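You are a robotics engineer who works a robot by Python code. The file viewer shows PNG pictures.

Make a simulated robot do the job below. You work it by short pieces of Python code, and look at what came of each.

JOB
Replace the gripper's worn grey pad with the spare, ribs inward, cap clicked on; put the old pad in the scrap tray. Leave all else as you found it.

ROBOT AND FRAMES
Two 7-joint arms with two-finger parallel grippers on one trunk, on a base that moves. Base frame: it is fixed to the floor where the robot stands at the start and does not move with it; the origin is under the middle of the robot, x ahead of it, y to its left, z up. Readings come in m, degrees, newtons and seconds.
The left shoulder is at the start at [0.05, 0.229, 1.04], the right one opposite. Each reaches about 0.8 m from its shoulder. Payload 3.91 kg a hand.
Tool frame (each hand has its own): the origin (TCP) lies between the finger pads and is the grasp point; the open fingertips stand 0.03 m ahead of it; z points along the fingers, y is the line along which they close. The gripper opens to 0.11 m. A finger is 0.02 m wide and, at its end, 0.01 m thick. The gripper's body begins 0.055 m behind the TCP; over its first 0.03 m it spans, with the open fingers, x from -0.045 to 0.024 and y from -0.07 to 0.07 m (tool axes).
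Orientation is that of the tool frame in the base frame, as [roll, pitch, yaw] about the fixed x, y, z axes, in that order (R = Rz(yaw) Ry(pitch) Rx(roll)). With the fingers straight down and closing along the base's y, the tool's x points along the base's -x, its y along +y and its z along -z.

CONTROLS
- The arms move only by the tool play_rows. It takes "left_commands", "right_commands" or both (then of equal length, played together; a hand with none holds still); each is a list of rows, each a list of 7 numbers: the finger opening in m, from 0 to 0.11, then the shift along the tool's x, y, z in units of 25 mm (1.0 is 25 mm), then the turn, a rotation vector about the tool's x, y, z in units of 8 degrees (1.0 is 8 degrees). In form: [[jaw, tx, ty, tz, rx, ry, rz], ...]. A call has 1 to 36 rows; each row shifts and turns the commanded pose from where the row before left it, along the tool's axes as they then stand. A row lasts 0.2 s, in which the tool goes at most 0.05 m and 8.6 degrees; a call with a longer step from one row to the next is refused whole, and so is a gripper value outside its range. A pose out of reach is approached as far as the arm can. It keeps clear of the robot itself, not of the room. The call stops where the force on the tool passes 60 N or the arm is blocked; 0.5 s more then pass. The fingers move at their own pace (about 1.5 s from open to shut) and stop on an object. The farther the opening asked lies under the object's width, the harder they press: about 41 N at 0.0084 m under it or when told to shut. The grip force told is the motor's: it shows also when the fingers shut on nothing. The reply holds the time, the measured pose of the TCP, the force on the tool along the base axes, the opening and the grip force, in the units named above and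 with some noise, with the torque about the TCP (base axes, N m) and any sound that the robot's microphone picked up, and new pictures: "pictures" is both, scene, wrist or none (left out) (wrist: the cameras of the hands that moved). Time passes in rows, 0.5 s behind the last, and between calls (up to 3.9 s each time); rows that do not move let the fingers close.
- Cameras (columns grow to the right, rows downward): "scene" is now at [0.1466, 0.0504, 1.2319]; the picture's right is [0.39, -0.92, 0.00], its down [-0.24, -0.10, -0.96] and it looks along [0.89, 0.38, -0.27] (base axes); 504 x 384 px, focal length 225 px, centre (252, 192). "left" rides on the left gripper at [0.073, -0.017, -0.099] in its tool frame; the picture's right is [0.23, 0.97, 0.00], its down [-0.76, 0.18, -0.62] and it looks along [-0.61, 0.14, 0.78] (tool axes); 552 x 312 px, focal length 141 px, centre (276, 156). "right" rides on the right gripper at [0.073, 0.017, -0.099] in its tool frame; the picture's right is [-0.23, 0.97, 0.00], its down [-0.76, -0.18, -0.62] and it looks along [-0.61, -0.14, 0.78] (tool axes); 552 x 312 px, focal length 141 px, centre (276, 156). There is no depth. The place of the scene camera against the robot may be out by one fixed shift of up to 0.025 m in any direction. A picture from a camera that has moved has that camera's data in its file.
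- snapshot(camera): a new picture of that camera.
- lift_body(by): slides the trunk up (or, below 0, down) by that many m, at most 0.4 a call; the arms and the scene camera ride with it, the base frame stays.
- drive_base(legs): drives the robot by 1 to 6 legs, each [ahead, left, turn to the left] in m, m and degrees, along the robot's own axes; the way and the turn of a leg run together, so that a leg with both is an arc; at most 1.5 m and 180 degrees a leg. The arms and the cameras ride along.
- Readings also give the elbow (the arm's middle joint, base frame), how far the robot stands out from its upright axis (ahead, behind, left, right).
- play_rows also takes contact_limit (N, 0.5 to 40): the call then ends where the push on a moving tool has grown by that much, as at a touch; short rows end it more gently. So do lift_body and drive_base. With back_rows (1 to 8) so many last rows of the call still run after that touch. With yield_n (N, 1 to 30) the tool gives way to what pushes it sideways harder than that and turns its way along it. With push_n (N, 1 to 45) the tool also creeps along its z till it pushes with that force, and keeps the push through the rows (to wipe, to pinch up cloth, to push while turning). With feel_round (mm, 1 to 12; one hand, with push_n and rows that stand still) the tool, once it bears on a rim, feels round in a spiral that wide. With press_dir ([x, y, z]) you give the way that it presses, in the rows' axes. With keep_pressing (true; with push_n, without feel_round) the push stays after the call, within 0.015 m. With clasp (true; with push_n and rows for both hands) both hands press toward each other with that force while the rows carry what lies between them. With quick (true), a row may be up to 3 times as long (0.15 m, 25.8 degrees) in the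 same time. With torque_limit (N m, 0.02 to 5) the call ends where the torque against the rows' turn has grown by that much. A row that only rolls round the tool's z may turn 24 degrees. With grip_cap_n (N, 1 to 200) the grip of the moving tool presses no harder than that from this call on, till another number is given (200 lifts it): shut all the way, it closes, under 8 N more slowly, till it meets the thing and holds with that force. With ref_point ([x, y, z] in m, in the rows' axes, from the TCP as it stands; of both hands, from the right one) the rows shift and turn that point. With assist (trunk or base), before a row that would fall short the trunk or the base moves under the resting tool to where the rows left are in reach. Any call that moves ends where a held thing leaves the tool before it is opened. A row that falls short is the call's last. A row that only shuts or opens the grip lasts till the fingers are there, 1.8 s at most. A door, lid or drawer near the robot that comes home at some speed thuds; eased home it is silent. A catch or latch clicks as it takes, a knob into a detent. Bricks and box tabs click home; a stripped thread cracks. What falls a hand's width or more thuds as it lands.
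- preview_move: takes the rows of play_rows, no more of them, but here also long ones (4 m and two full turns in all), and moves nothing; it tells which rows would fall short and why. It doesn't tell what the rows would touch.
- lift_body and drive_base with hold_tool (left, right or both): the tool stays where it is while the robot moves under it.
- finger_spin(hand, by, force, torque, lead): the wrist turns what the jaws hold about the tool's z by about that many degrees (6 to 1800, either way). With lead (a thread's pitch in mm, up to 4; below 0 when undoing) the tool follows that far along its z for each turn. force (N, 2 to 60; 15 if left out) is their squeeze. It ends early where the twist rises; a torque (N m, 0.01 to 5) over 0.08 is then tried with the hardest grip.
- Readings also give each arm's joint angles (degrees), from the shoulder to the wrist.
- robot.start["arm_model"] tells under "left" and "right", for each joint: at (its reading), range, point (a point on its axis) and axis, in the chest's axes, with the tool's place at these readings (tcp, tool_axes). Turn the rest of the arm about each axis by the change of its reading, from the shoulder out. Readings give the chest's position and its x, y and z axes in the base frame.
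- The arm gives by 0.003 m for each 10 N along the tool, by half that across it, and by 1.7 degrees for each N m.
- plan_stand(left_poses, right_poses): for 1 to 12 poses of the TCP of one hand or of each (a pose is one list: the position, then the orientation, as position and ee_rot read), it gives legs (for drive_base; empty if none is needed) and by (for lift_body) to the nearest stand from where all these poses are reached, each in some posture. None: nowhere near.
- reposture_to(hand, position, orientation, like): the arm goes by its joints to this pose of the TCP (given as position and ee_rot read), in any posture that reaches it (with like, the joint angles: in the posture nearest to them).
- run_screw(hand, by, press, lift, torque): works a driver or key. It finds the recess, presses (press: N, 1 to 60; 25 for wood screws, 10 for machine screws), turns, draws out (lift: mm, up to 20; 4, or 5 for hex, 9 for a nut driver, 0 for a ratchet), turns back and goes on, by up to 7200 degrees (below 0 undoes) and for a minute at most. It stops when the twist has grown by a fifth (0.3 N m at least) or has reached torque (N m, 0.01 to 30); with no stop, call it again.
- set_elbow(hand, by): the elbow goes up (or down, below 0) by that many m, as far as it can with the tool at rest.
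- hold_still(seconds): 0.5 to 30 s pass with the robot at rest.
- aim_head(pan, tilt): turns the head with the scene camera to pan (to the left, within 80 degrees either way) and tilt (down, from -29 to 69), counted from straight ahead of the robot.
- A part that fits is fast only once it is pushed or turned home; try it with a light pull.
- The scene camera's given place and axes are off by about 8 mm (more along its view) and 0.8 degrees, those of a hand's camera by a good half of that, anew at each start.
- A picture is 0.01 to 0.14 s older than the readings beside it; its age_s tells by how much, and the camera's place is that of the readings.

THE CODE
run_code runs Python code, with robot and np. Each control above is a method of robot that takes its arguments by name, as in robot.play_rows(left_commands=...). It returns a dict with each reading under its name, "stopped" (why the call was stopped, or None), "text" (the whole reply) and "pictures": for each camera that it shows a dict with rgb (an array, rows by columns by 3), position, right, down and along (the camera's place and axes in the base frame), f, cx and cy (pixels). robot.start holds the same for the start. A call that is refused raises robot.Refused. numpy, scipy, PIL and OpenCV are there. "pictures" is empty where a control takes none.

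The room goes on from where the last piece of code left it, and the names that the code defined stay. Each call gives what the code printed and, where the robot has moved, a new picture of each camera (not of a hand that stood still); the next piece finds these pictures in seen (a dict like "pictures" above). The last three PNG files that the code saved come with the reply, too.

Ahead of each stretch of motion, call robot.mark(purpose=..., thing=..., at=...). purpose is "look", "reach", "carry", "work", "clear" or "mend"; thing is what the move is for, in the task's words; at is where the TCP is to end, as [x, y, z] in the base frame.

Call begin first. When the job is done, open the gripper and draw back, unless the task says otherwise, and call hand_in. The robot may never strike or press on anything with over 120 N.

Request:
begin()

```text
The code runs in /workdir/runs/start0.
time: 0.0
left_position: [0.4689, 0.3275, 1.1953]
left_ee_rot: [-180.0, 0.1, 180.0]
left_force: [0.1, -0.5, 0.5]
left_wrist_torque: [0.02, -0.02, -0.03]
left_width: 0.1098
left_gripper_force: 0.1
left_joint angles: [-31.8, 146.7, 49.1, 58.4, 130.5, -112.3, 15.7]
left_elbow: [0.2028, 0.3882, 1.2601]
right_position: [0.4076, -0.0809, 1.2036]
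right_ee_rot: [179.9, 0.0, 179.9]
right_force: [0.2, -0.2, 0.7]
right_wrist_torque: [0.0, 0.0, -0.01]
right_width: 0.11
right_gripper_force: 0.0
right_joint angles: [135.5, 17.6, -91.5, 69.2, -51.3, 115.2, -120.0]
right_elbow: [0.2603, -0.3049, 1.2538]
trunk travel left (down, up): [-0.26, 0.243]
robot x, y, heading: [0.0005, -0.0036, 0.2]
stands out: [0.514, 0.295, 0.458, 0.367]
chest position: [0.0002, -0.0004, 1.0395]
chest axes: [[1.0, 0.0, 0.0], [0.0, 1.0, 0.0], [0.0, 0.0, 1.0]]
head pan, tilt: [23.2, 15.4]
at 0 s; pictures: scene, right, left
```

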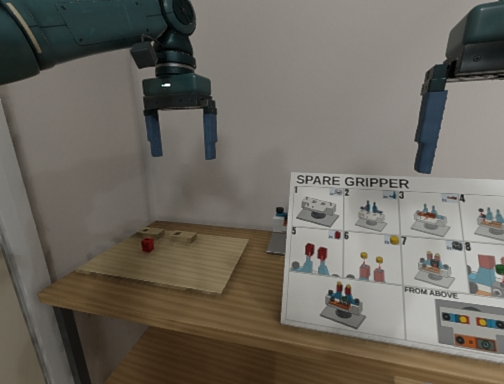

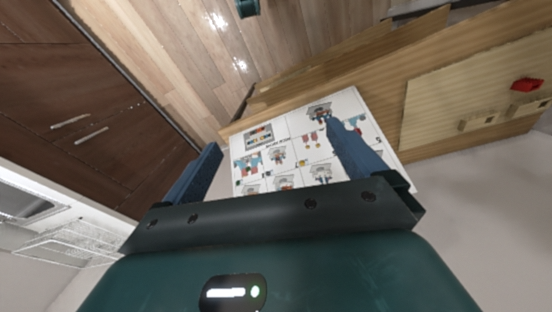

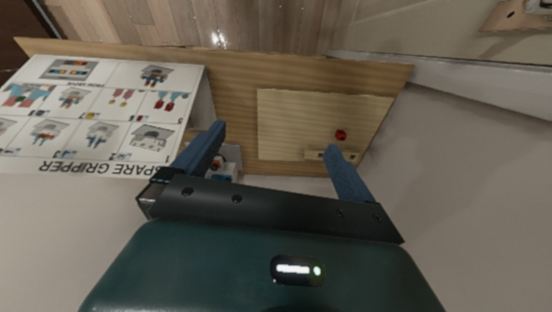

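```python
from PIL import Image
import numpy as np, json
def save(p, name, crop=None, s=3):
    im = Image.fromarray(np.asarray(p['rgb'] if isinstance(p,dict) else p).astype(np.uint8))
    if crop: im = im.crop(crop)
    im = im.resize((int(im.width*s), int(im.height*s)), Image.BICUBIC)
    im.save(name)
print(robot.start.keys())
P=robot.start['pictures']
for k,v in P.items():
    print(k,{a:b for a,b in v.items() if a!='rgb'})
print(robot.start['arm_model'])
save(P['scene'],'a.png',(270,160,504,384),5)
save(P['scene'],'b.png',(50,190,300,320),5)
save(P['left'],'c.png',(0,40,420,200),3.5)
print([m for m in dir(robot) if not m.startswith('_')])
```

```text
dict_keys(['stopped', 'text', 'time', 'left_position', 'left_ee_rot', 'left_force', 'left_wrist_torque', 'left_width', 'left_gripper_force', 'left_joint angles', 'left_elbow', 'right_position', 'right_ee_rot', 'right_force', 'right_wrist_torque', 'right_width', 'right_gripper_force', 'right_joint angles', 'right_elbow', 'trunk travel left (down, up)', 'robot x, y, heading', 'stands out', 'chest position', 'chest axes', 'head pan, tilt', 'pictures', 'arm_model'])
scene {'position': array([0.1466, 0.0504, 1.2319]), 'right': array([ 0.3946, -0.9189,  0.    ]), 'down': array([-0.2435, -0.1046, -0.9642]), 'along': array([ 0.886 ,  0.3805, -0.265 ]), 'f': 224.9, 'cx': 252.0, 'cy': 192.0, 'age_s': 0.107}
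right {'position': array([ 0.3368, -0.0646,  1.3025]), 'right': array([2.274e-01, 9.738e-01, 2.000e-04]), 'down': array([ 0.7619, -0.1782,  0.6227]), 'along': array([ 0.6065, -0.1415, -0.7825]), 'f': 140.8, 'cx': 276.0, 'cy': 156.0, 'age_s': 0.084}
left {'position': array([0.397 , 0.3104, 1.2948]), 'right': array([-2.276e-01,  9.737e-01,  8.000e-04]), 'down': array([0.7613, 0.1774, 0.6237]), 'along': array([ 0.6072,  0.1426, -0.7816]), 'f': 140.8, 'cx': 276.0, 'cy': 156.0, 'age_s': 0.096}
{'left': {'at': [-31.8, 146.68, 49.08, 58.36, 130.45, -112.25, 15.66], 'range': [[-66.0, 170.0], [-23.0, 147.0], [-147.0, 147.0], [2.0, 144.0], [-164.0, 164.0], [-115.0, 115.0], [-172.0, 172.0]], 'point': [[0.05, 0.1646, 0.0], [0.05, 0.229, 0.0], [0.091, 0.2801, 0.066], [0.202, 0.3867, 0.2203], [0.2869, 0.3787, 0.2687], [0.4687, 0.3278, 0.346], [0.4687, 0.3279, 0.291]], 'axis': [[0.0, -1.0, 0.0], [0.8499, 0.0, -0.527], [-0.4403, -0.5494, -0.7102], [0.4526, 0.5473, -0.704], [-0.8911, 0.2493, -0.3791], [-0.2694, -0.963, -0.0002], [-0.0005, -0.0001, 1.0]], 'slides': [False, False, False, False, False, False, False], 'tcp': [0.4688, 0.3279, 0.156], 'tool_axes': [[-1.0, -0.0006, -0.0005], [-0.0006, 1.0, 0.0001], [0.0005, 0.0001, -1.0]]}, 'right': {'at': [135.47, 17.59, -91.52, 69.21, -51.3, 115.16, -119.97], 'range': [[-66.0, 170.0], [-23.0, 147.0], [-147.0, 147.0], [2.0, 144.0], [-164.0, 164.0], [-115.0, 115.0], [-172.0, 172.0]], 'point': [[0.05, -0.1646, 0.0], [0.05, -0.229, 0.0], [0.1122, -0.2571, 0.0632], [0.2618, -0.3036, 0.2146], [0.3162, -0.2408, 0.2667], [0.4086, -0.081, 0.3535], [0.4086, -0.081, 0.2985]], 'axis': [[0.0, -1.0, 0.0], [0.7129, 0.0, -0.7012], [0.6685, -0.3022, 0.6796], [-0.707, 0.0253, 0.7067], [0.453, 0.7836, 0.4252], [-0.8658, 0.5003, 0.0005], [-0.0005, 0.0002, -1.0]],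 'slides': [False, False, False, False, False, False, False], 'tcp': [0.4085, -0.0809, 0.1635], 'tool_axes': [[-1.0, 0.001, 0.0005], [0.001, 1.0, 0.0002], [-0.0005, 0.0002, -1.0]]}}
['Refused', 'start']
at 0 s; pictures: a.png, b.png, c.png
```

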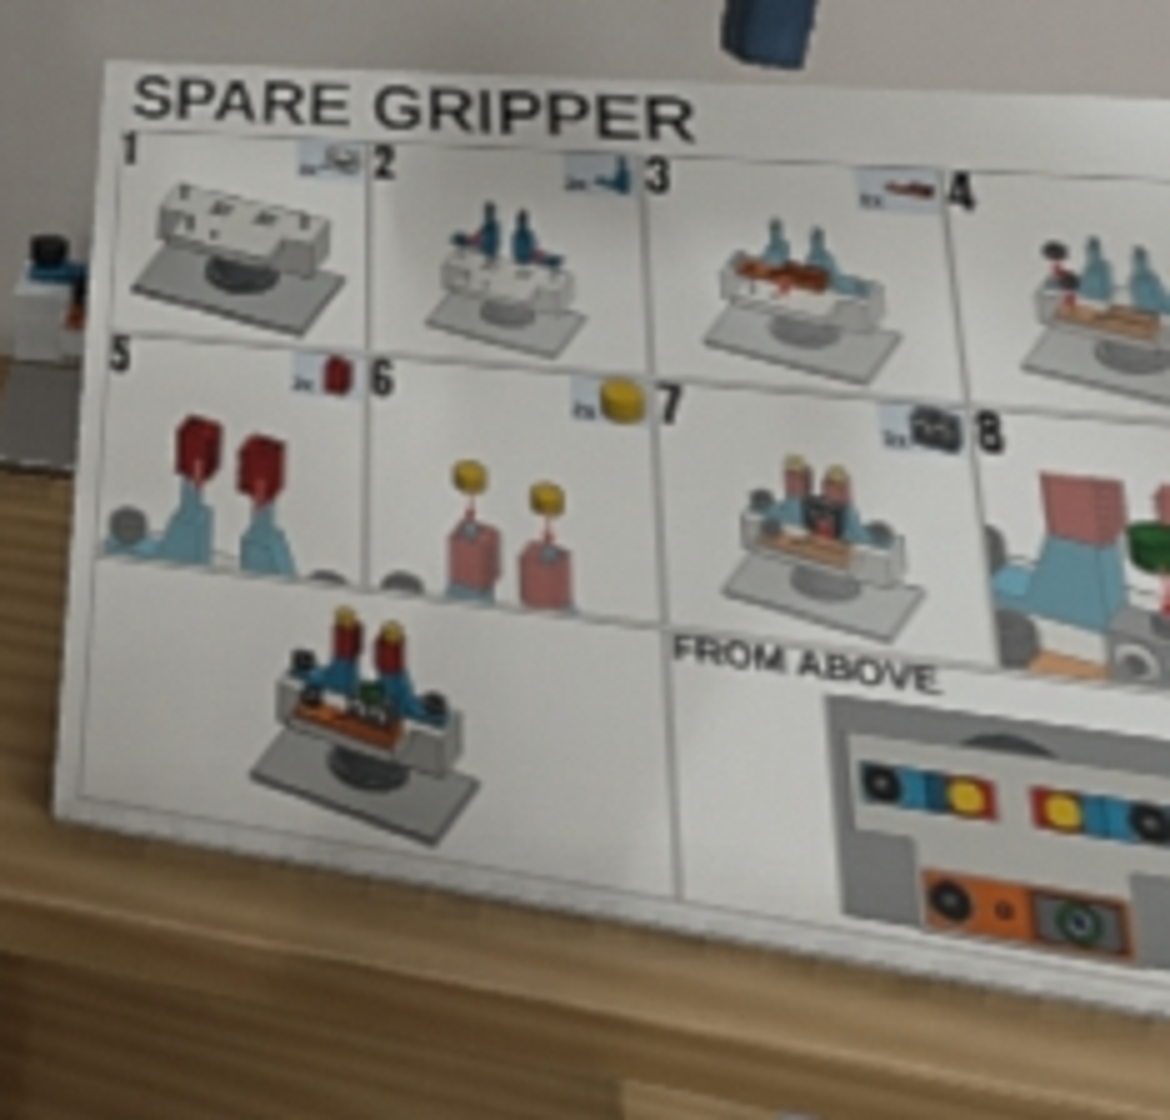

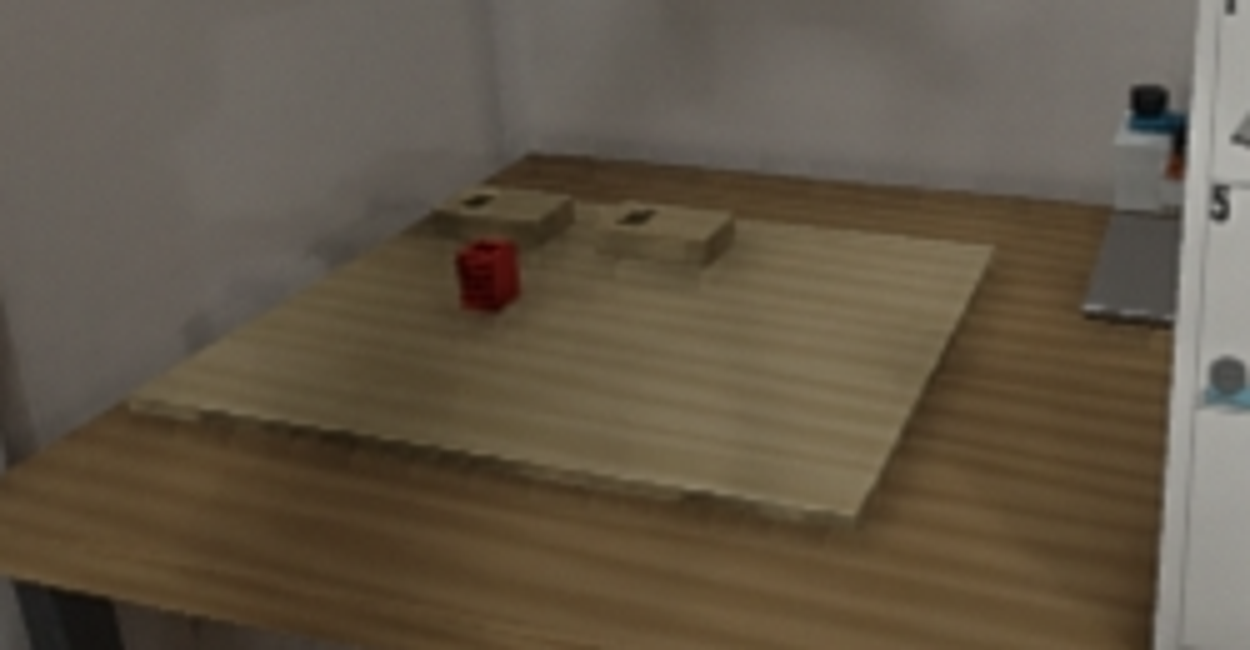

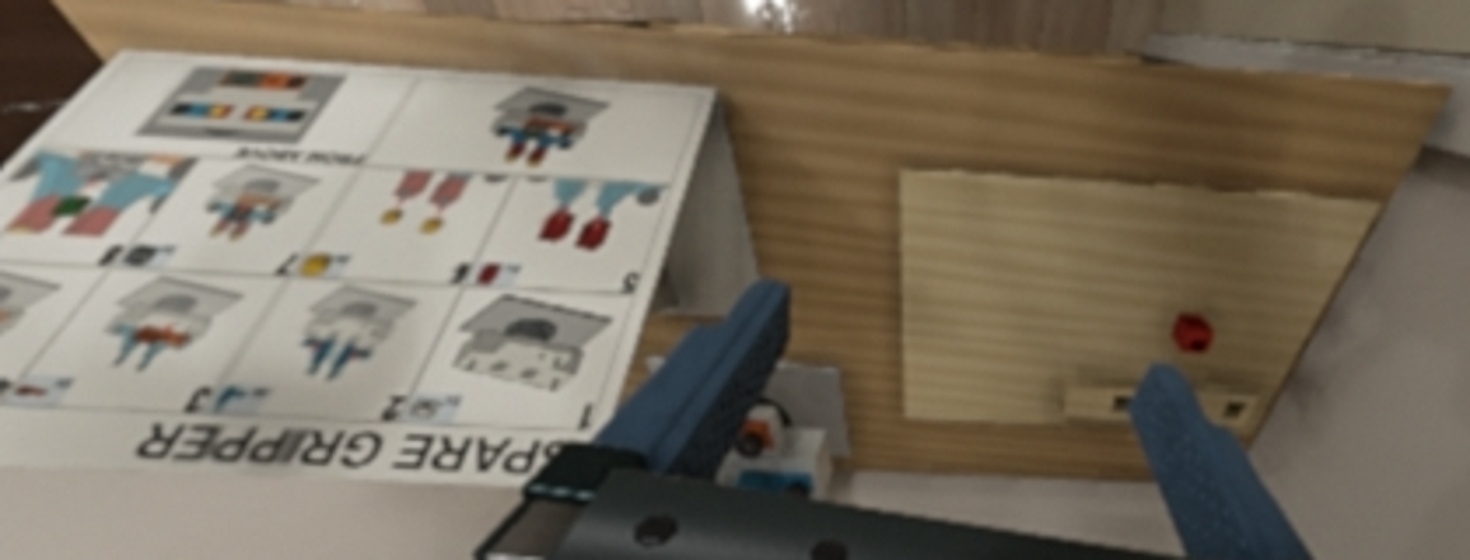

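```python
def ray(p,u,v):
    d=np.array(p['along'])+np.array(p['right'])*(u-p['cx'])/p['f']+np.array(p['down'])*(v-p['cy'])/p['f']
    return np.array(p['position']), d/np.linalg.norm(d)
def tri(obs):
    A=np.zeros((3,3));b=np.zeros(3);rs=[]
    for p,u,v in obs:
        o,d=ray(p,u,v);M=np.eye(3)-np.outer(d,d);A+=M;b+=M@o;rs.append((o,M))
    X=np.linalg.solve(A,b)
    return X.round(4),[round(float(np.linalg.norm(M@(X-o))),4) for o,M in rs]
def onz(p,u,v,z):
    o,d=ray(p,u,v);return (o+d*(z-o[2])/d[2]).round(4)
def proj(p,X):
    d=np.array(X)-np.array(p['position']);z=d@np.array(p['along'])
    return np.stack([p['cx']+p['f']*(d@np.array(p['right']))/z,p['cy']+p['f']*(d@np.array(p['down']))/z],-1)
S,L,Rr=P['scene'],P['left'],P['right']
print('pad',tri([(S,147.5,245),(L,340.6,135),(Rr,526,84)]))
print('board BL',tri([(S,281,323),(L,204.5,65),(Rr,355,86)]))
print('board TL',tri([(S,291,172),(Rr,417,191)]))
print('mat FR',tri([(S,221,293),(L,257.5,89),(Rr,408,80)]))
print('mat BR',tri([(S,249,239),(L,258.5,159),(Rr,398,151)]))
print('mat FL',tri([(S,76,270),(L,395,97.5)]))
print('table FL',tri([(S,39,293),(L,414,65)]))
print('plate FL',tri([(S,267,252),(L,239.5,145)]))
print('board BR',tri([(L,35,54),(Rr,229,136)]))
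save(Rr,'a.png',(200,0,552,220),4)
```

```text
pad (array([0.5695, 0.5615, 0.9023]), [0.0071, 0.0023, 0.009])
board BL (array([0.4825, 0.1372, 0.8702]), [0.0086, 0.0061, 0.0071])
board TL (array([0.6148, 0.1554, 1.139 ]), [0.0089, 0.0089])
mat FR (array([0.5028, 0.2791, 0.8748]), [0.0095, 0.0044, 0.0119])
mat BR (array([0.753 , 0.3204, 0.8798]), [0.0102, 0.0049, 0.0097])
mat FL (array([0.4343, 0.6658, 0.8831]), [0.0026, 0.0026])
table FL (array([0.3556, 0.6643, 0.8727]), [0.004, 0.004])
plate FL (array([0.7004, 0.2455, 0.8861]), [0.0054, 0.0054])
board BR (array([ 0.5613, -0.2992,  0.8393]), [0.0001, 0.0001])
at 0 s; pictures: a.png
```

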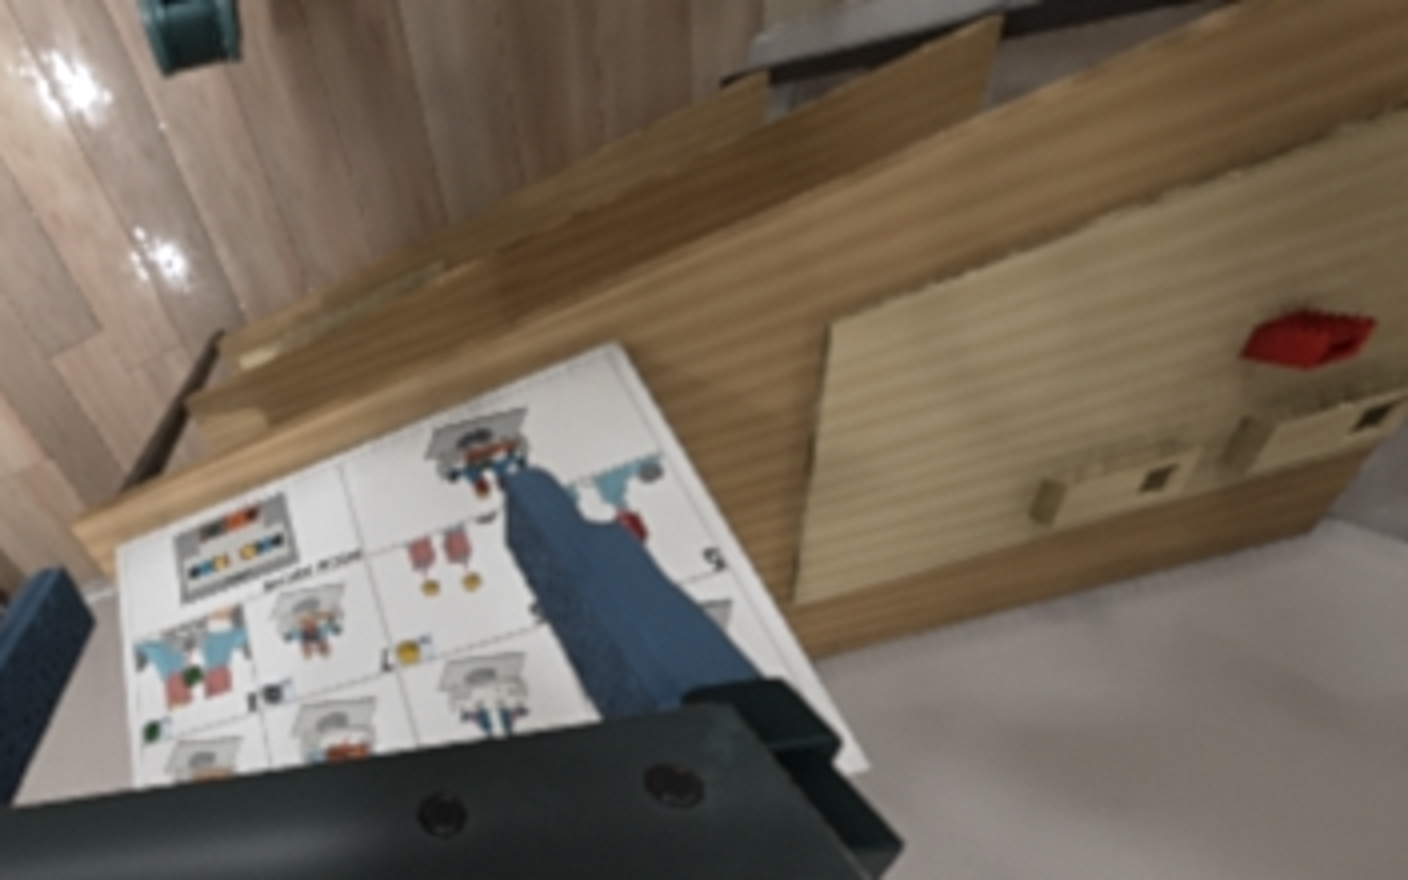

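```python
robot.mark(purpose="look", thing="gripper and scrap tray behind the board", at=[0.469,0.328,1.43])
r=robot.lift_body(by=0.235)
r=robot.aim_head(pan=8,tilt=42)
print(r['text'])
S1=r['pictures']['scene']
save(S1,'a.png',None,3)
```

```text
time: 4.8
left_position: [0.4684, 0.328, 1.431]
left_ee_rot: [-180.0, 0.1, 180.0]
left_force: [-0.1, 0.1, -1.5]
left_wrist_torque: [0.0, -0.02, -0.04]
left_width: 0.1098
left_gripper_force: 0.2
left_joint angles: [-31.8, 146.7, 49.2, 58.3, 130.4, -112.3, 15.7]
left_elbow: [0.2039, 0.3866, 1.4944]
right_position: [0.4079, -0.0814, 1.4384]
right_ee_rot: [179.9, 0.0, 179.9]
right_force: [0.9, -0.6, -0.2]
right_wrist_torque: [0.01, -0.01, -0.02]
right_width: 0.11
right_gripper_force: 0.0
right_joint angles: [135.5, 17.5, -91.5, 69.1, -51.3, 115.2, -120.0]
right_elbow: [0.2587, -0.3031, 1.4889]
trunk travel left (down, up): [-0.495, 0.008]
robot x, y, heading: [0.0005, -0.0036, 0.2]
stands out: [0.514, 0.295, 0.458, 0.366]
chest position: [-0.0002, -0.0001, 1.2748]
chest axes: [[1.0, 0.0, 0.0], [0.0, 1.0, 0.0], [0.0, 0.0, 1.0]]
head pan, tilt: [8.0, 42.1]
at 5 s; pictures: scene, right, left, a.png
```

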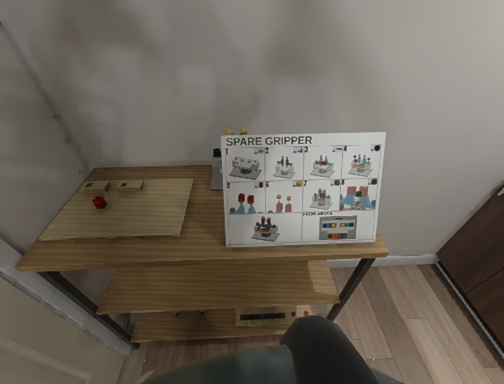

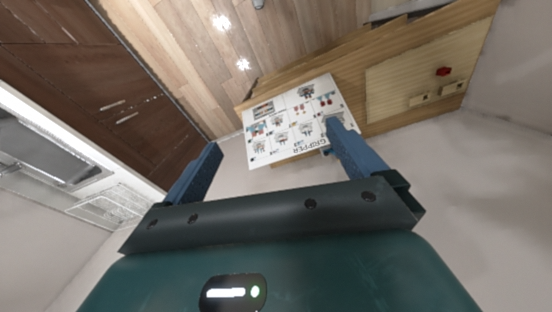

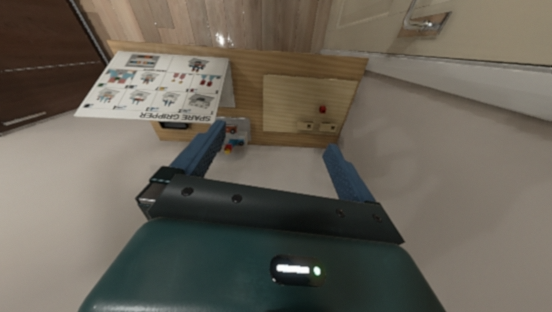

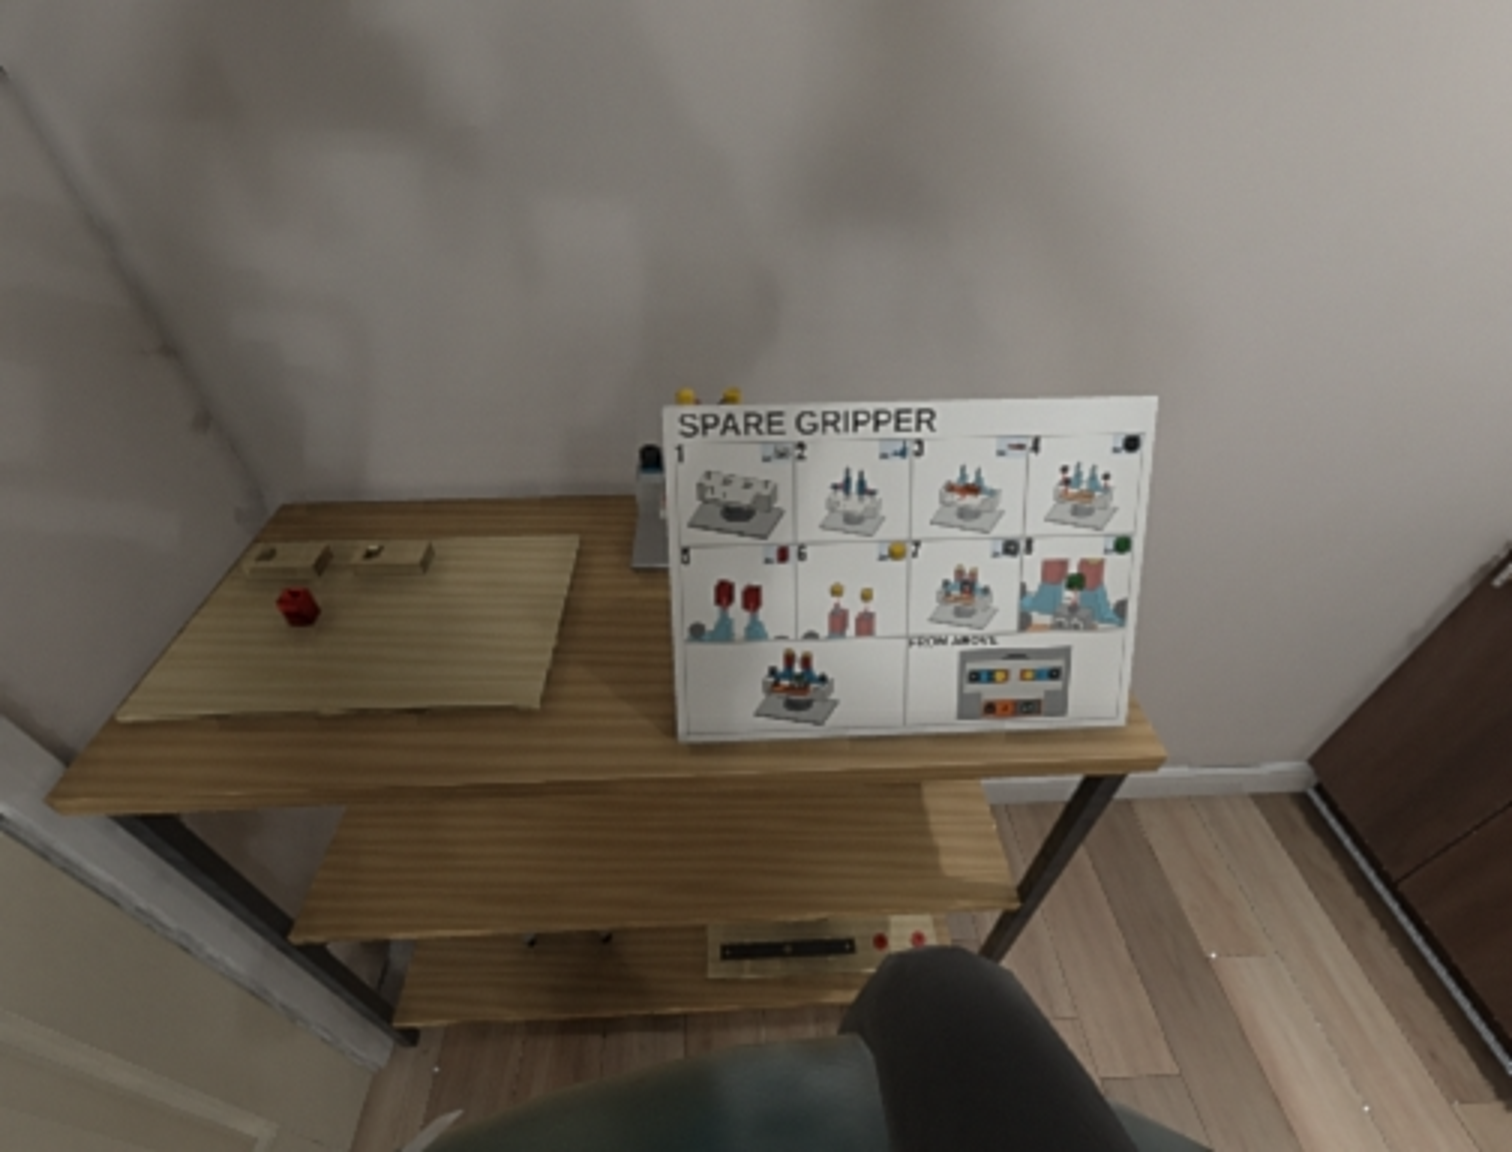

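```python
import cv2
def snap(cam,n=6):
    acc=None;ps=[]
    for i in range(n):
        r=robot.snapshot(camera=cam);p=r['pictures'][cam];ps.append(p)
    q=dict(ps[-1])
    q['rgb']=np.mean([p['rgb'].astype(float) for p in ps],0)
    for k in ['position','right','down','along']:
        q[k]=np.mean([p[k] for p in ps],0)
    q['r']=r
    return q
def save(p, name, crop=None, s=3, g=1.0, rot=False):
    a=np.asarray(p['rgb'] if isinstance(p,dict) else p).astype(np.float32)
    if crop: a=a[crop[1]:crop[3],crop[0]:crop[2]]
    a=cv2.resize(a,None,fx=s,fy=s,interpolation=cv2.INTER_CUBIC)
    a=255*(np.clip(a,0,255)/255)**g
    if rot: a=a[::-1,::-1]
    Image.fromarray(a.astype(np.uint8)).save(name)
S1=snap('scene');L1=snap('left');R1=snap('right')
print(L1['r']['text'])
for q in (S1,L1,R1): print({a:b for a,b in q.items() if a not in('rgb','r')})
save(L1,'a.png',(140,60,360,170),7,0.8)
save(S1,'b.png',(205,120,395,255),8,0.9)
save(S1,'c.png',(70,170,160,220),14,0.7)
```

```text
taken
{'position': array([0.1381, 0.0154, 1.41  ]), 'right': array([ 0.1399, -0.9902,  0.    ]), 'down': array([-0.6635, -0.0937, -0.7422]), 'along': array([ 0.7349,  0.1038, -0.6701]), 'f': 224.9, 'cx': 252.0, 'cy': 192.0, 'age_s': 0.091}
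{'position': array([0.396 , 0.3095, 1.5301]), 'right': array([-0.2277,  0.9738,  0.0012]), 'down': array([0.7618, 0.1774, 0.623 ]), 'along': array([ 0.6064,  0.1427, -0.7822]), 'f': 140.8, 'cx': 276.0, 'cy': 156.0, 'age_s': 0.08}
{'position': array([ 0.3353, -0.0642,  1.5375]), 'right': array([2.285e-01, 9.735e-01, 3.000e-04]), 'down': array([ 0.7618, -0.179 ,  0.6225]), 'along': array([ 0.6061, -0.142 , -0.7826]), 'f': 140.8, 'cx': 276.0, 'cy': 156.0, 'age_s': 0.102}
at 5 s; pictures: a.png, b.png, c.png
```

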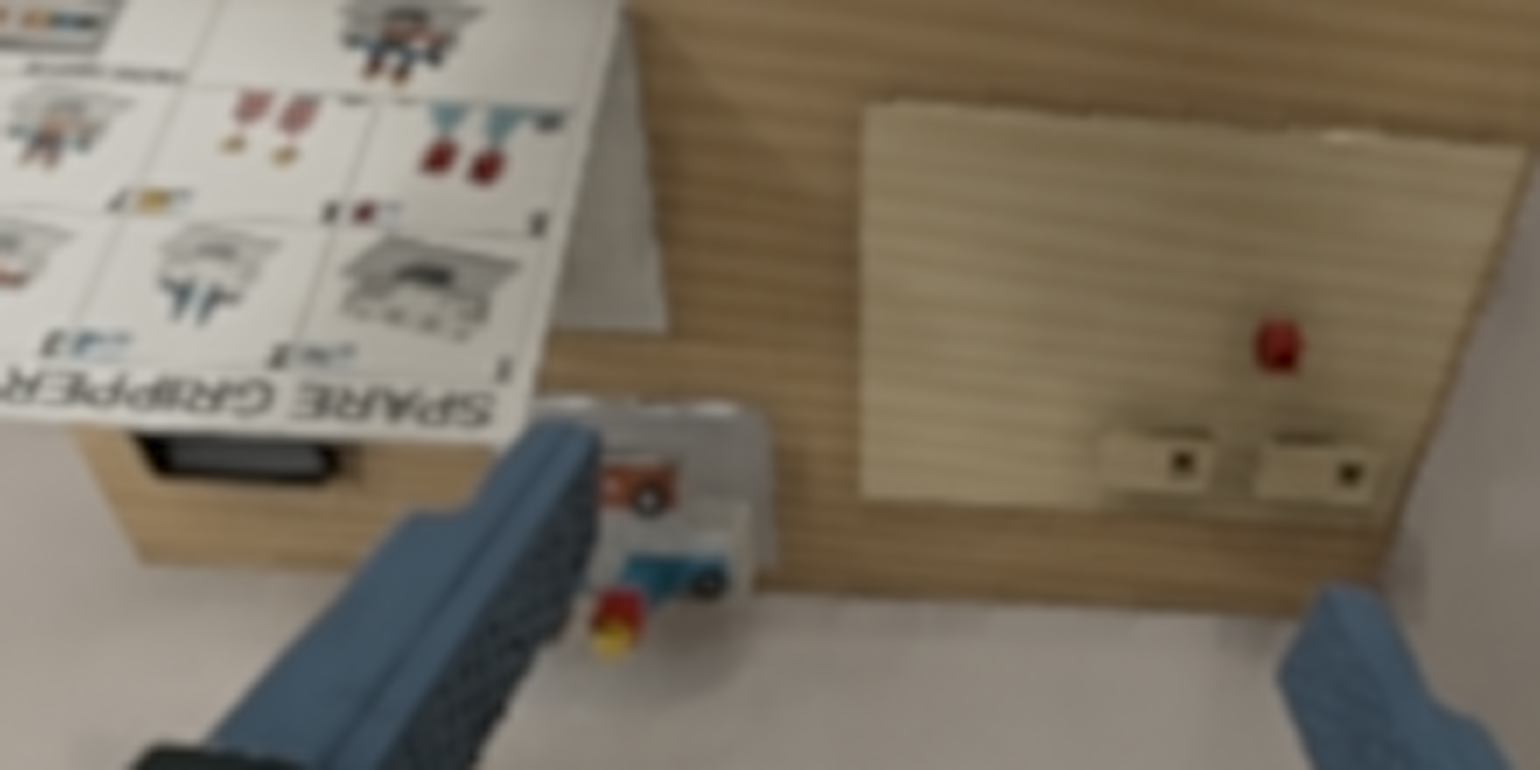

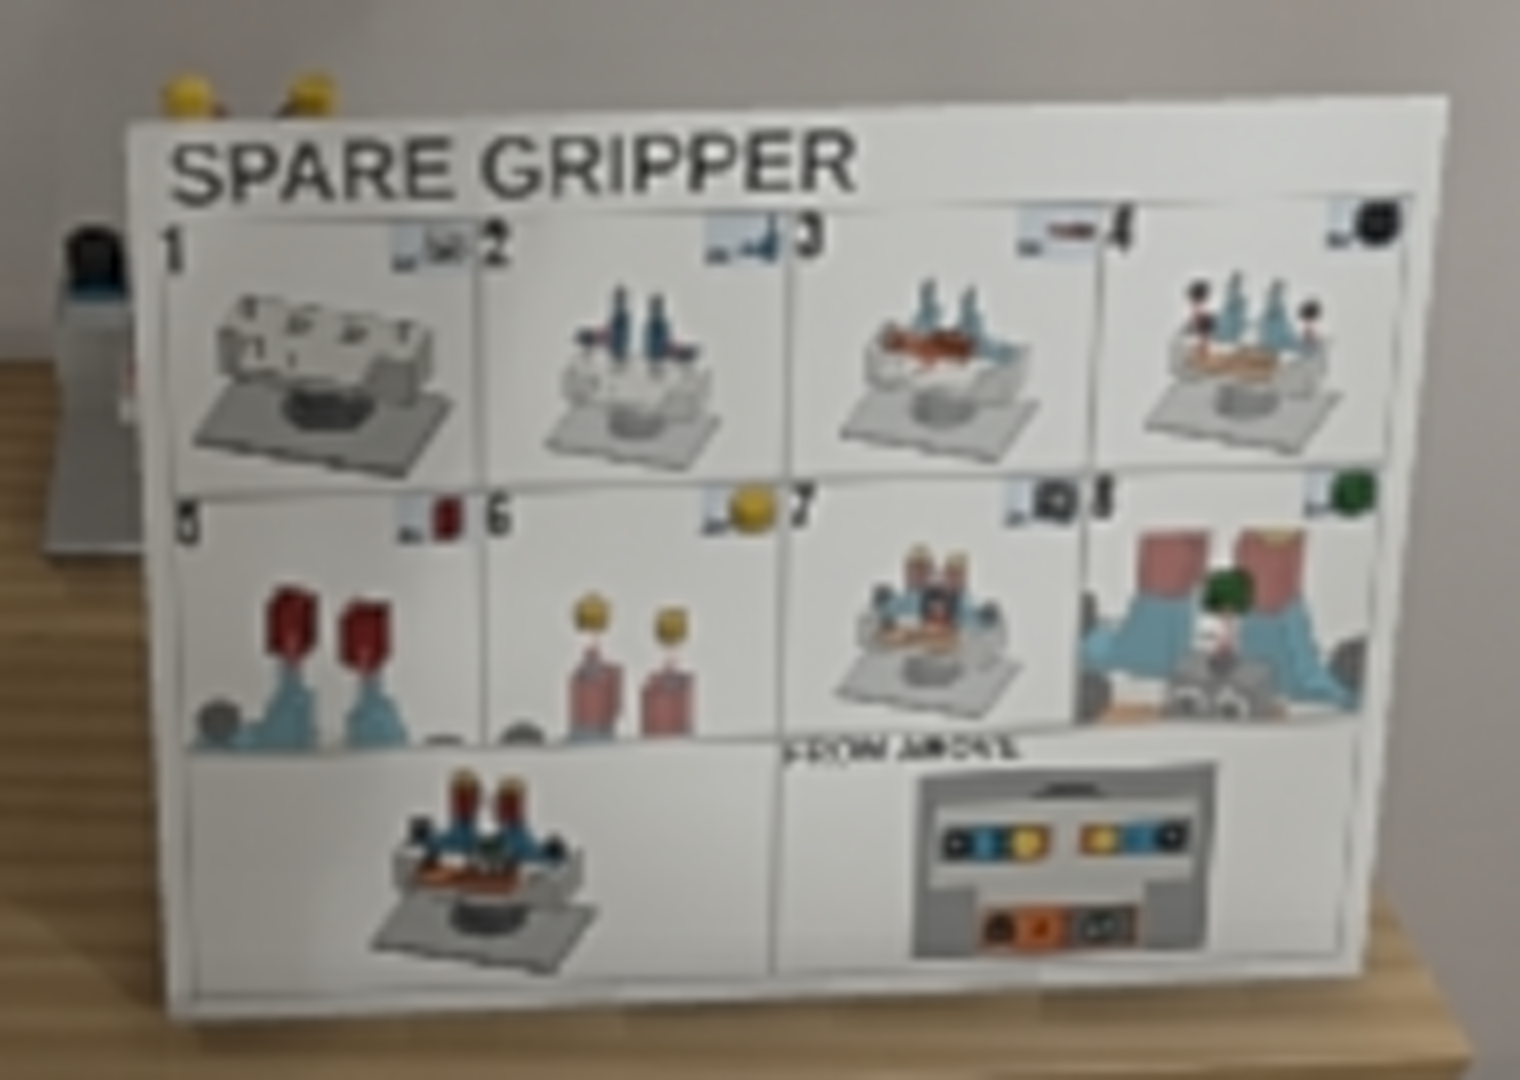

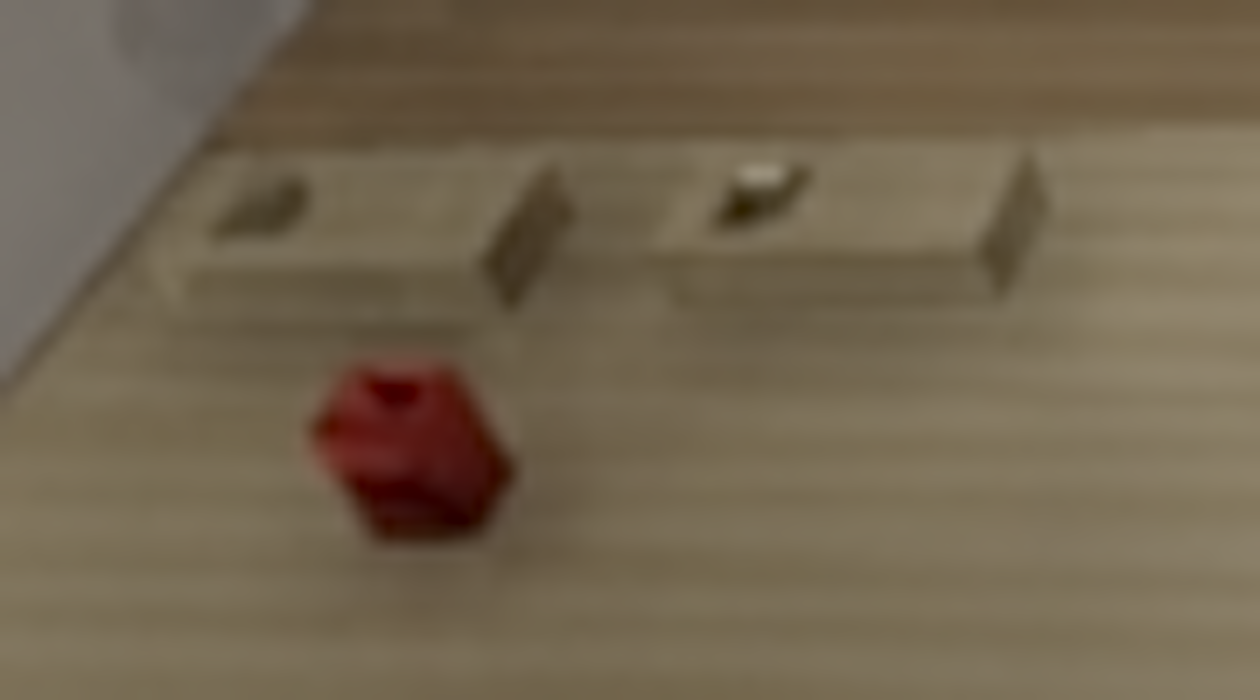

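```python
def px(x,y,crop,s): return (crop[0]+(x+0.5)/s-0.5, crop[1]+(y+0.5)/s-0.5)
cL=(140,60);cS=(205,120)
print('cap L',tri([(S1,*px(188,95,cS,8)),(L1,*px(611,640,cL,7))]))
print('board TL',tri([(S1,*px(128,124,cS,8)),(L1,*px(520,441,cL,7)),(S,291,172),(Rr,417,191)]))
print('board TR',tri([(S1,*px(1448,96,cS,8)),(L1,74.5,116),(R1,249.5,170)]))
print('board BL',tri([(S1,*px(170,1020,cS,8)),(S,281,323),(L,204.5,65),(Rr,355,86)]))
print('pad',tri([(S1,99.3,202.3),(L1,*px(1279,346,cL,7)),(S,147.5,245),(L,340.6,135),(Rr,526,84),(R1,443,71)]))
for nm,(x,y) in dict(trayBR=(155,478),trayBL=(330,482),tableBR=(140,562),tableBL=(1380,612),plateFL=(770,408),plateBL=(778,565),bfoot=(667,331)).items():
    print(nm,onz(L1,*px(x,y,cL,7),0.87),onz(L1,*px(x,y,cL,7),0.90))
print(onz(S1,*px(313,95,cS,8),1.06))
for uv in [(16,266),(388,252),(93,168),(436,262),(125,357)]:
    print(onz(S1,*uv,0.87),onz(S1,*uv,0))
```

```text
cap L (array([0.779 , 0.1878, 1.0695]), [0.0064, 0.0064])
board TL (array([0.6246, 0.1629, 1.1363]), [0.0071, 0.008, 0.0077, 0.0116])
board TR (array([ 0.6996, -0.2482,  1.1325]), [0.0113, 0.0114, 0.0103])
board BL (array([0.4833, 0.1375, 0.8725]), [0.0049, 0.0065, 0.0072, 0.0089])
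pad (array([0.57  , 0.5622, 0.9021]), [0.0073, 0.0034, 0.0068, 0.0017, 0.0094, 0.0091])
trayBR [ 0.8607 -0.1873  0.87  ] [ 0.8395 -0.1647  0.9   ]
trayBL [ 0.8348 -0.0622  0.87  ] [ 0.8149 -0.0453  0.9   ]
tableBR [ 0.9423 -0.218   0.87  ] [ 0.9175 -0.194   0.9   ]
tableBL [0.7652 0.7525 0.87  ] [0.7485 0.7323 0.9   ]
plateFL [0.7033 0.2483 0.87  ] [0.6893 0.2511 0.9   ]
plateBL [0.8317 0.2692 0.87  ] [0.8119 0.2711 0.9   ]
bfoot [0.6647 0.175  0.87  ] [0.6525 0.1811 0.9   ]
[0.8142 0.1387 1.06  ]
[0.3565 0.6722 0.87  ] [0.7084 1.7303 0.    ]
[ 0.5378 -0.3081  0.87  ] [ 1.1816 -0.8292  0.    ]
[0.784  0.7592 0.87  ] [1.8247 1.9574 0.    ]
[ 0.5233 -0.4253  0.87  ] [ 1.144  -1.1354  0.    ]
[0.2133 0.2796 0.87  ] [0.3344 0.7052 0.    ]
at 5 s; pictures: none, as the robot has not moved
```

```python
from scipy.spatial.transform import Rotation as Rot
print(onz(Rr,248,17,0.0),onz(Rr,248,17,0.1),onz(R1,258,9,0.0),onz(R1,258,9,0.1), tri([(Rr,249,17),(R1,258,9)]))
def eul(R): return Rot.from_matrix(R).as_euler('xyz',degrees=True)
def mat(e): return Rot.from_euler('xyz',e,degrees=True).as_matrix()
def Rz(a): return Rot.from_euler('z',a,degrees=True).as_matrix()
def Ry(a): return Rot.from_euler('y',a,degrees=True).as_matrix()
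def Rx(a): return Rot.from_euler('x',a,degrees=True).as_matrix()
D0=np.diag([-1.,1,-1])
def ori(yaw,tilt=0): # tilt>0: fingers point forward (along yaw heading), camera below/behind
    return Rz(yaw)@Ry(-tilt)@D0
def pose(p,R): return [float(x) for x in list(p)+list(eul(R))]
cap=[0.79,0.13,1.09];tray=[0.80,-0.13,0.94];sp=[0.57,0.56,0.93]
tests={'Lcap':dict(left_poses=[pose(cap,ori(10))]),
'Rcap':dict(right_poses=[pose(cap,ori(10))]),
'both':dict(left_poses=[pose(cap,ori(10))],right_poses=[pose(cap,ori(10))]),
'Lcap+sp':dict(left_poses=[pose(cap,ori(10)),pose(sp,ori(10))]),
'Lall':dict(left_poses=[pose(cap,ori(10)),pose(sp,ori(10)),pose(tray,ori(10))]),
'Rcap+tray':dict(right_poses=[pose(cap,ori(10)),pose(tray,ori(10))]),
'Ltray':dict(left_poses=[pose(tray,ori(10))]),
}
for k,v in tests.items():
    try:
        r=robot.plan_stand(**v);print(k,r['text'])
    except robot.Refused as e: print(k,'ref',e)
```

```text
[ 0.1589 -0.213   0.    ] [ 0.1725 -0.2016  0.1   ] [ 0.1008 -0.1496  0.    ] [ 0.1161 -0.144   0.1   ] (array([ 0.3169, -0.0717,  1.2936]), [0.0195, 0.0195])
Lcap legs: [[0.15, 0.0, 0.0], [0.0, 0.0, -30.0]]
by: 0.0
Rcap legs: [[0.15, 0.0, 0.0], [0.0, 0.0, 60.0]]
by: 0.0
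both legs: None
by: None
Lcap+sp legs: [[0.15, 0.0, 0.0], [0.0, 0.0, -30.0]]
by: 0.0
Lall legs: [[0.15, 0.075, 0.0], [0.0, 0.0, -60.0]]
by: -0.1
Rcap+tray legs: [[0.15, 0.0, 0.0], [0.0, 0.0, 60.0]]
by: 0.0
Ltray legs: [[0.225, -0.375, 0.0], [0.0, 0.0, -15.0]]
by: 0.0
at 5 s; pictures: scene
```

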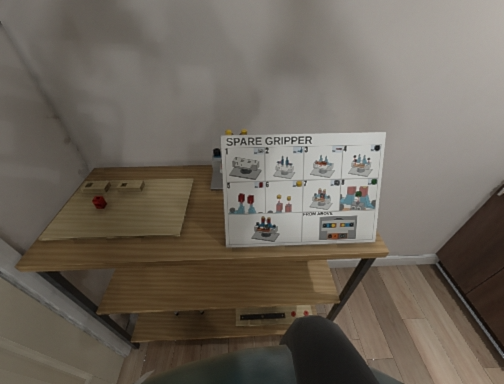

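```python
def ortho(p,z,xr,yr,res,g=1.0):
    xs=np.arange(xr[1],xr[0],-res);ys=np.arange(yr[1],yr[0],-res)
    X,Y=np.meshgrid(xs,ys,indexing='ij');Pt=np.stack([X,Y,np.full_like(X,z)],-1)
    uv=proj(p,Pt).astype(np.float32)
    zz=(Pt-p['position'])@p['along'];uv[zz<=0]=-100
    im=cv2.remap(np.asarray(p['rgb']).astype(np.float32),uv[...,0],uv[...,1],cv2.INTER_CUBIC)
    return (255*(np.clip(im,0,255)/255)**g).astype(np.uint8)
def grid(im,xr,yr,res,step,col=(0,255,255)):
    im=im.copy();o=im.copy()
    for x in np.arange(np.ceil(xr[0]/step)*step,xr[1],step):
        v=int(round((xr[1]-x)/res));cv2.line(o,(0,v),(im.shape[1],v),col,1)
    for y in np.arange(np.ceil(yr[0]/step)*step,yr[1],step):
        u=int(round((yr[1]-y)/res));cv2.line(o,(u,0),(u,im.shape[0]),col,1)
    im=cv2.addWeighted(im,0.7,o,0.3,0)
    for x in np.arange(np.ceil(xr[0]/step)*step,xr[1],step):
        v=int(round((xr[1]-x)/res));cv2.putText(im,'%.3g'%round(x,4),(2,v-2),0,0.4,col,1)
    for y in np.arange(np.ceil(yr[0]/step)*step,yr[1],step):
        u=int(round((yr[1]-y)/res));cv2.putText(im,'%.3g'%round(y,4),(u+2,12),0,0.4,col,1)
    return im
xr=(-0.3,1.2);yr=(-0.7,0.9)
ims=[grid(ortho(p,0.0,xr,yr,0.0025),xr,yr,0.0025,0.1) for p in (L1,R1,Rr,S1)]
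Image.fromarray(np.vstack([np.hstack(ims[:2]),np.hstack(ims[2:])])).save('a.png')
save(L1,'b.png',(280,0,552,150),5)
```

```text
at 5 s; pictures: a.png, b.png
```

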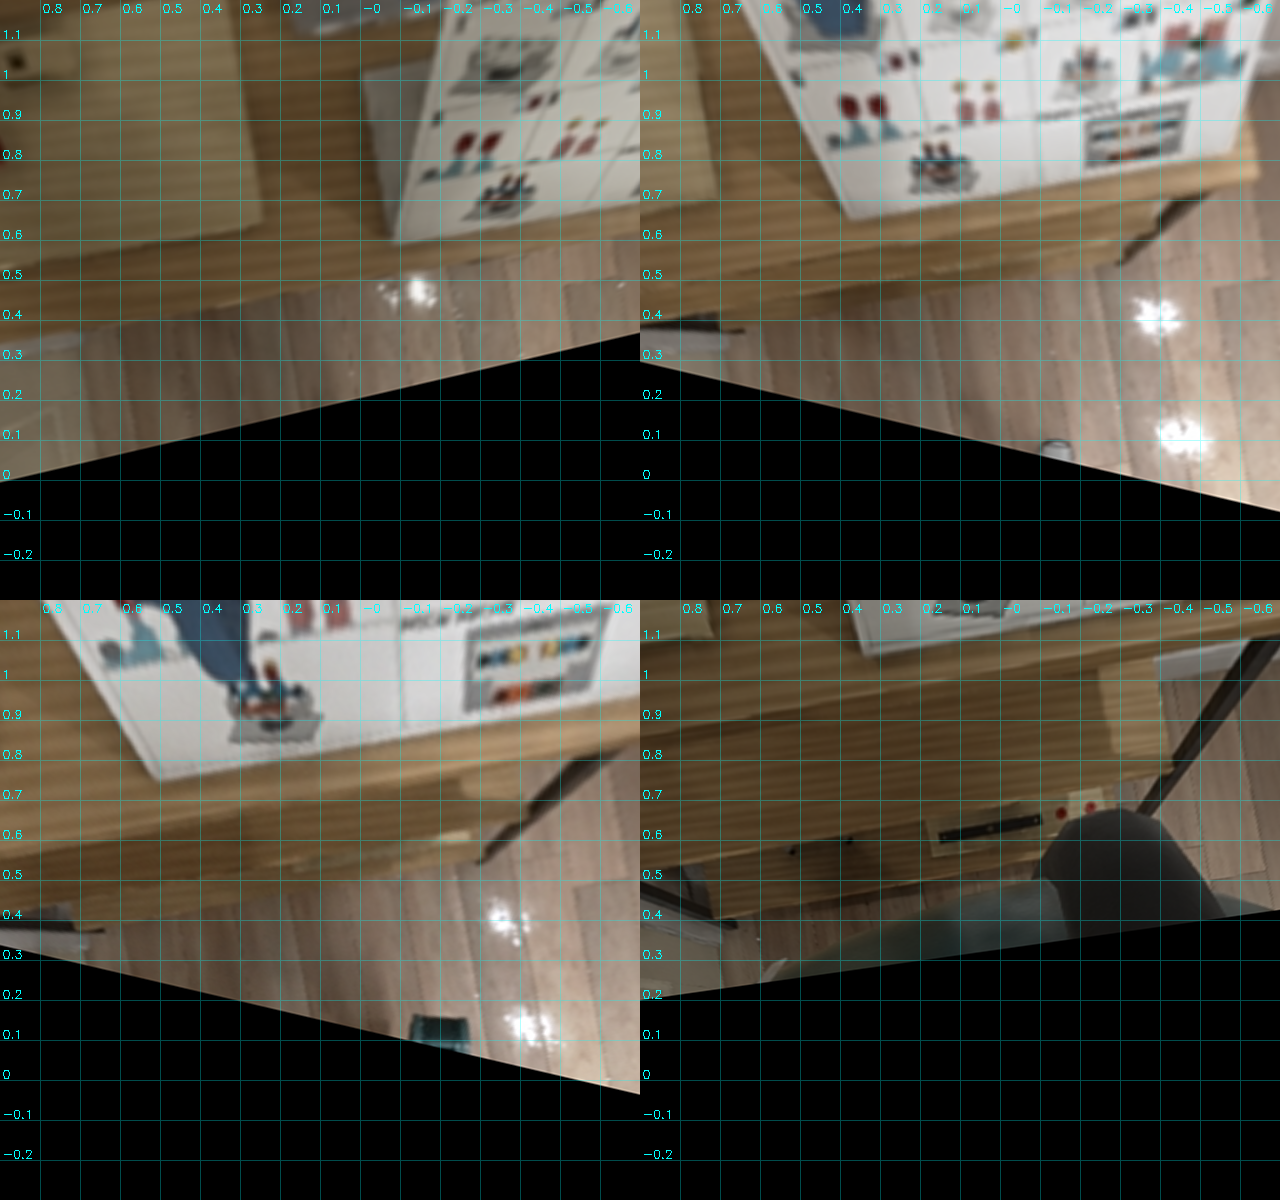

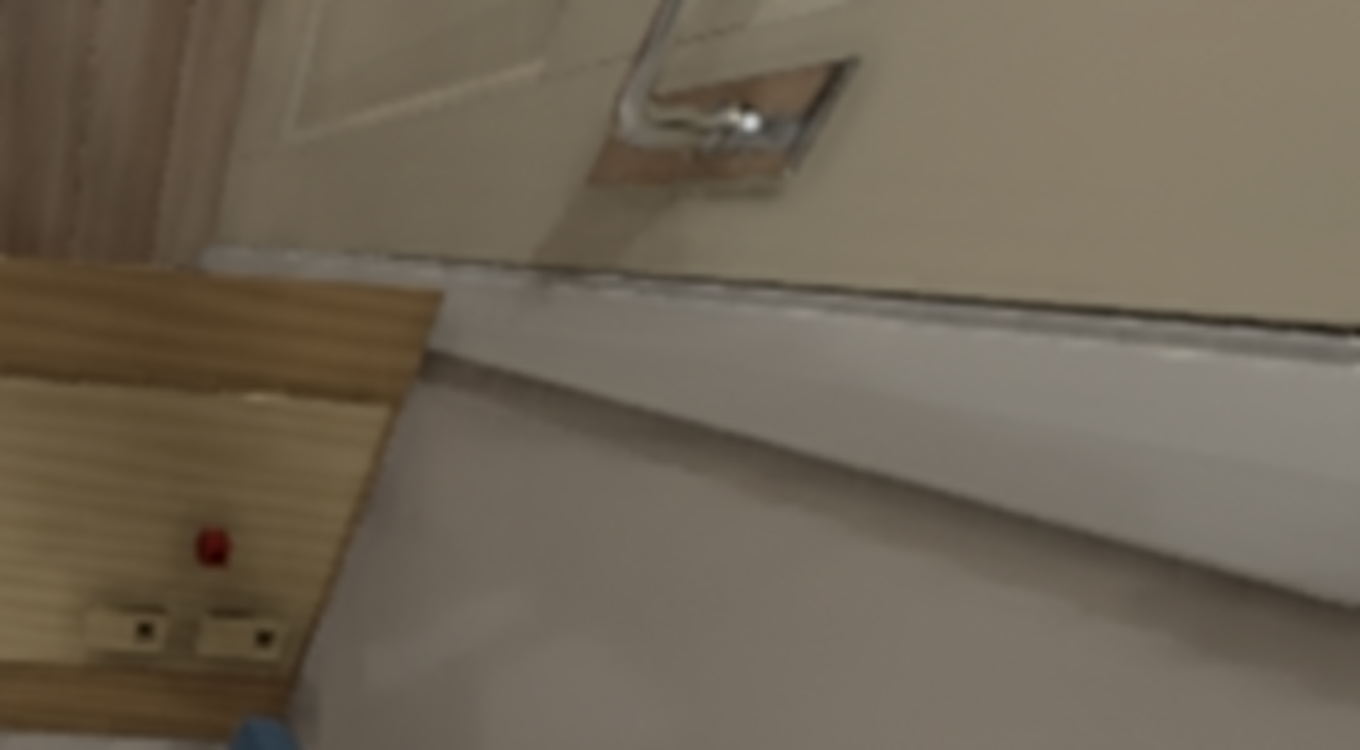

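```python
AM=robot.start['arm_model']
def fk(hand,q):
    m=AM[hand];R=np.eye(3);t=np.zeros(3);pts=[]
    for i in range(7):
        a=np.array(m['axis'][i]);a=a/np.linalg.norm(a);p=np.array(m['point'][i])
        pts.append(R@p+t)
        Ri=Rot.from_rotvec(a*np.radians(q[i]-m['at'][i])).as_matrix()
        t=t+R@(p-Ri@p);R=R@Ri
    return R@np.array(m['tcp'])+t,R@np.array(m['tool_axes']).T,np.array(pts)
p,R,pts=fk('left',[0,0,0,2,0,0,0]);print(p,R.round(2),pts.round(3))
p,R,pts=fk('right',[0,0,0,2,0,0,0]);print(p,R.round(2),pts.round(3))
for e in (2,10,20,30,40):
    pts=fk('left',[0,0,0,e,0,0,0])[2];print(e,np.linalg.norm(pts[5]-pts[1]))
n=np.array([np.cos(np.radians(10.3)),np.sin(np.radians(10.3)),0]);tl=np.array([-n[1],n[0],0])
for d in (-0.12,-0.09,-0.06,-0.04,-0.02,0):
    c=np.array(cap)+d*n
    r=robot.plan_stand(left_poses=[pose(c,ori(10))],right_poses=[pose(c,ori(10))]);print(d,r['legs'],r['by'])
for t in (10,20,30):
    r=robot.plan_stand(left_poses=[pose(cap,ori(10,t))],right_poses=[pose(cap,ori(10,t))]);print('tilt',t,r['legs'],r['by'])
save(Rr,'a.png',(200,0,320,50),8);save(R1,'b.png',(200,0,320,50),8)
```

```text
[ 0.06700299  0.2290257  -0.80041558] [[-1.   -0.    0.03]
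 [-0.    1.   -0.  ]
 [-0.03 -0.   -1.  ]] [[ 0.05   0.165  0.   ]
 [ 0.05   0.229  0.   ]
 [ 0.05   0.229 -0.093]
 [ 0.07   0.229 -0.31 ]
 [ 0.053  0.229 -0.407]
 [ 0.06   0.229 -0.611]
 [ 0.062  0.229 -0.665]]
[ 0.06699128 -0.22887283 -0.80035095] [[-1.    0.    0.04]
 [ 0.    1.   -0.  ]
 [-0.04 -0.   -1.  ]] [[ 0.05  -0.165  0.   ]
 [ 0.05  -0.229  0.   ]
 [ 0.05  -0.229 -0.093]
 [ 0.07  -0.229 -0.31 ]
 [ 0.053 -0.229 -0.407]
 [ 0.06  -0.229 -0.61 ]
 [ 0.062 -0.229 -0.665]]
2 0.610618388428448
10 0.6111816191918341
20 0.607700566185747
30 0.599595811034592
40 0.5869290881356956
-0.12 [[0.15, 0.075, 0.0]] 0.0
-0.09 [[0.15, 0.075, 0.0]] 0.0
-0.06 None None
-0.04 None None
-0.02 None None
0 None None
tilt 10 None None
tilt 20 None None
tilt 30 [[0.15, 0.075, 0.0]] 0.0
at 5 s; pictures: scene, a.png, b.png
```

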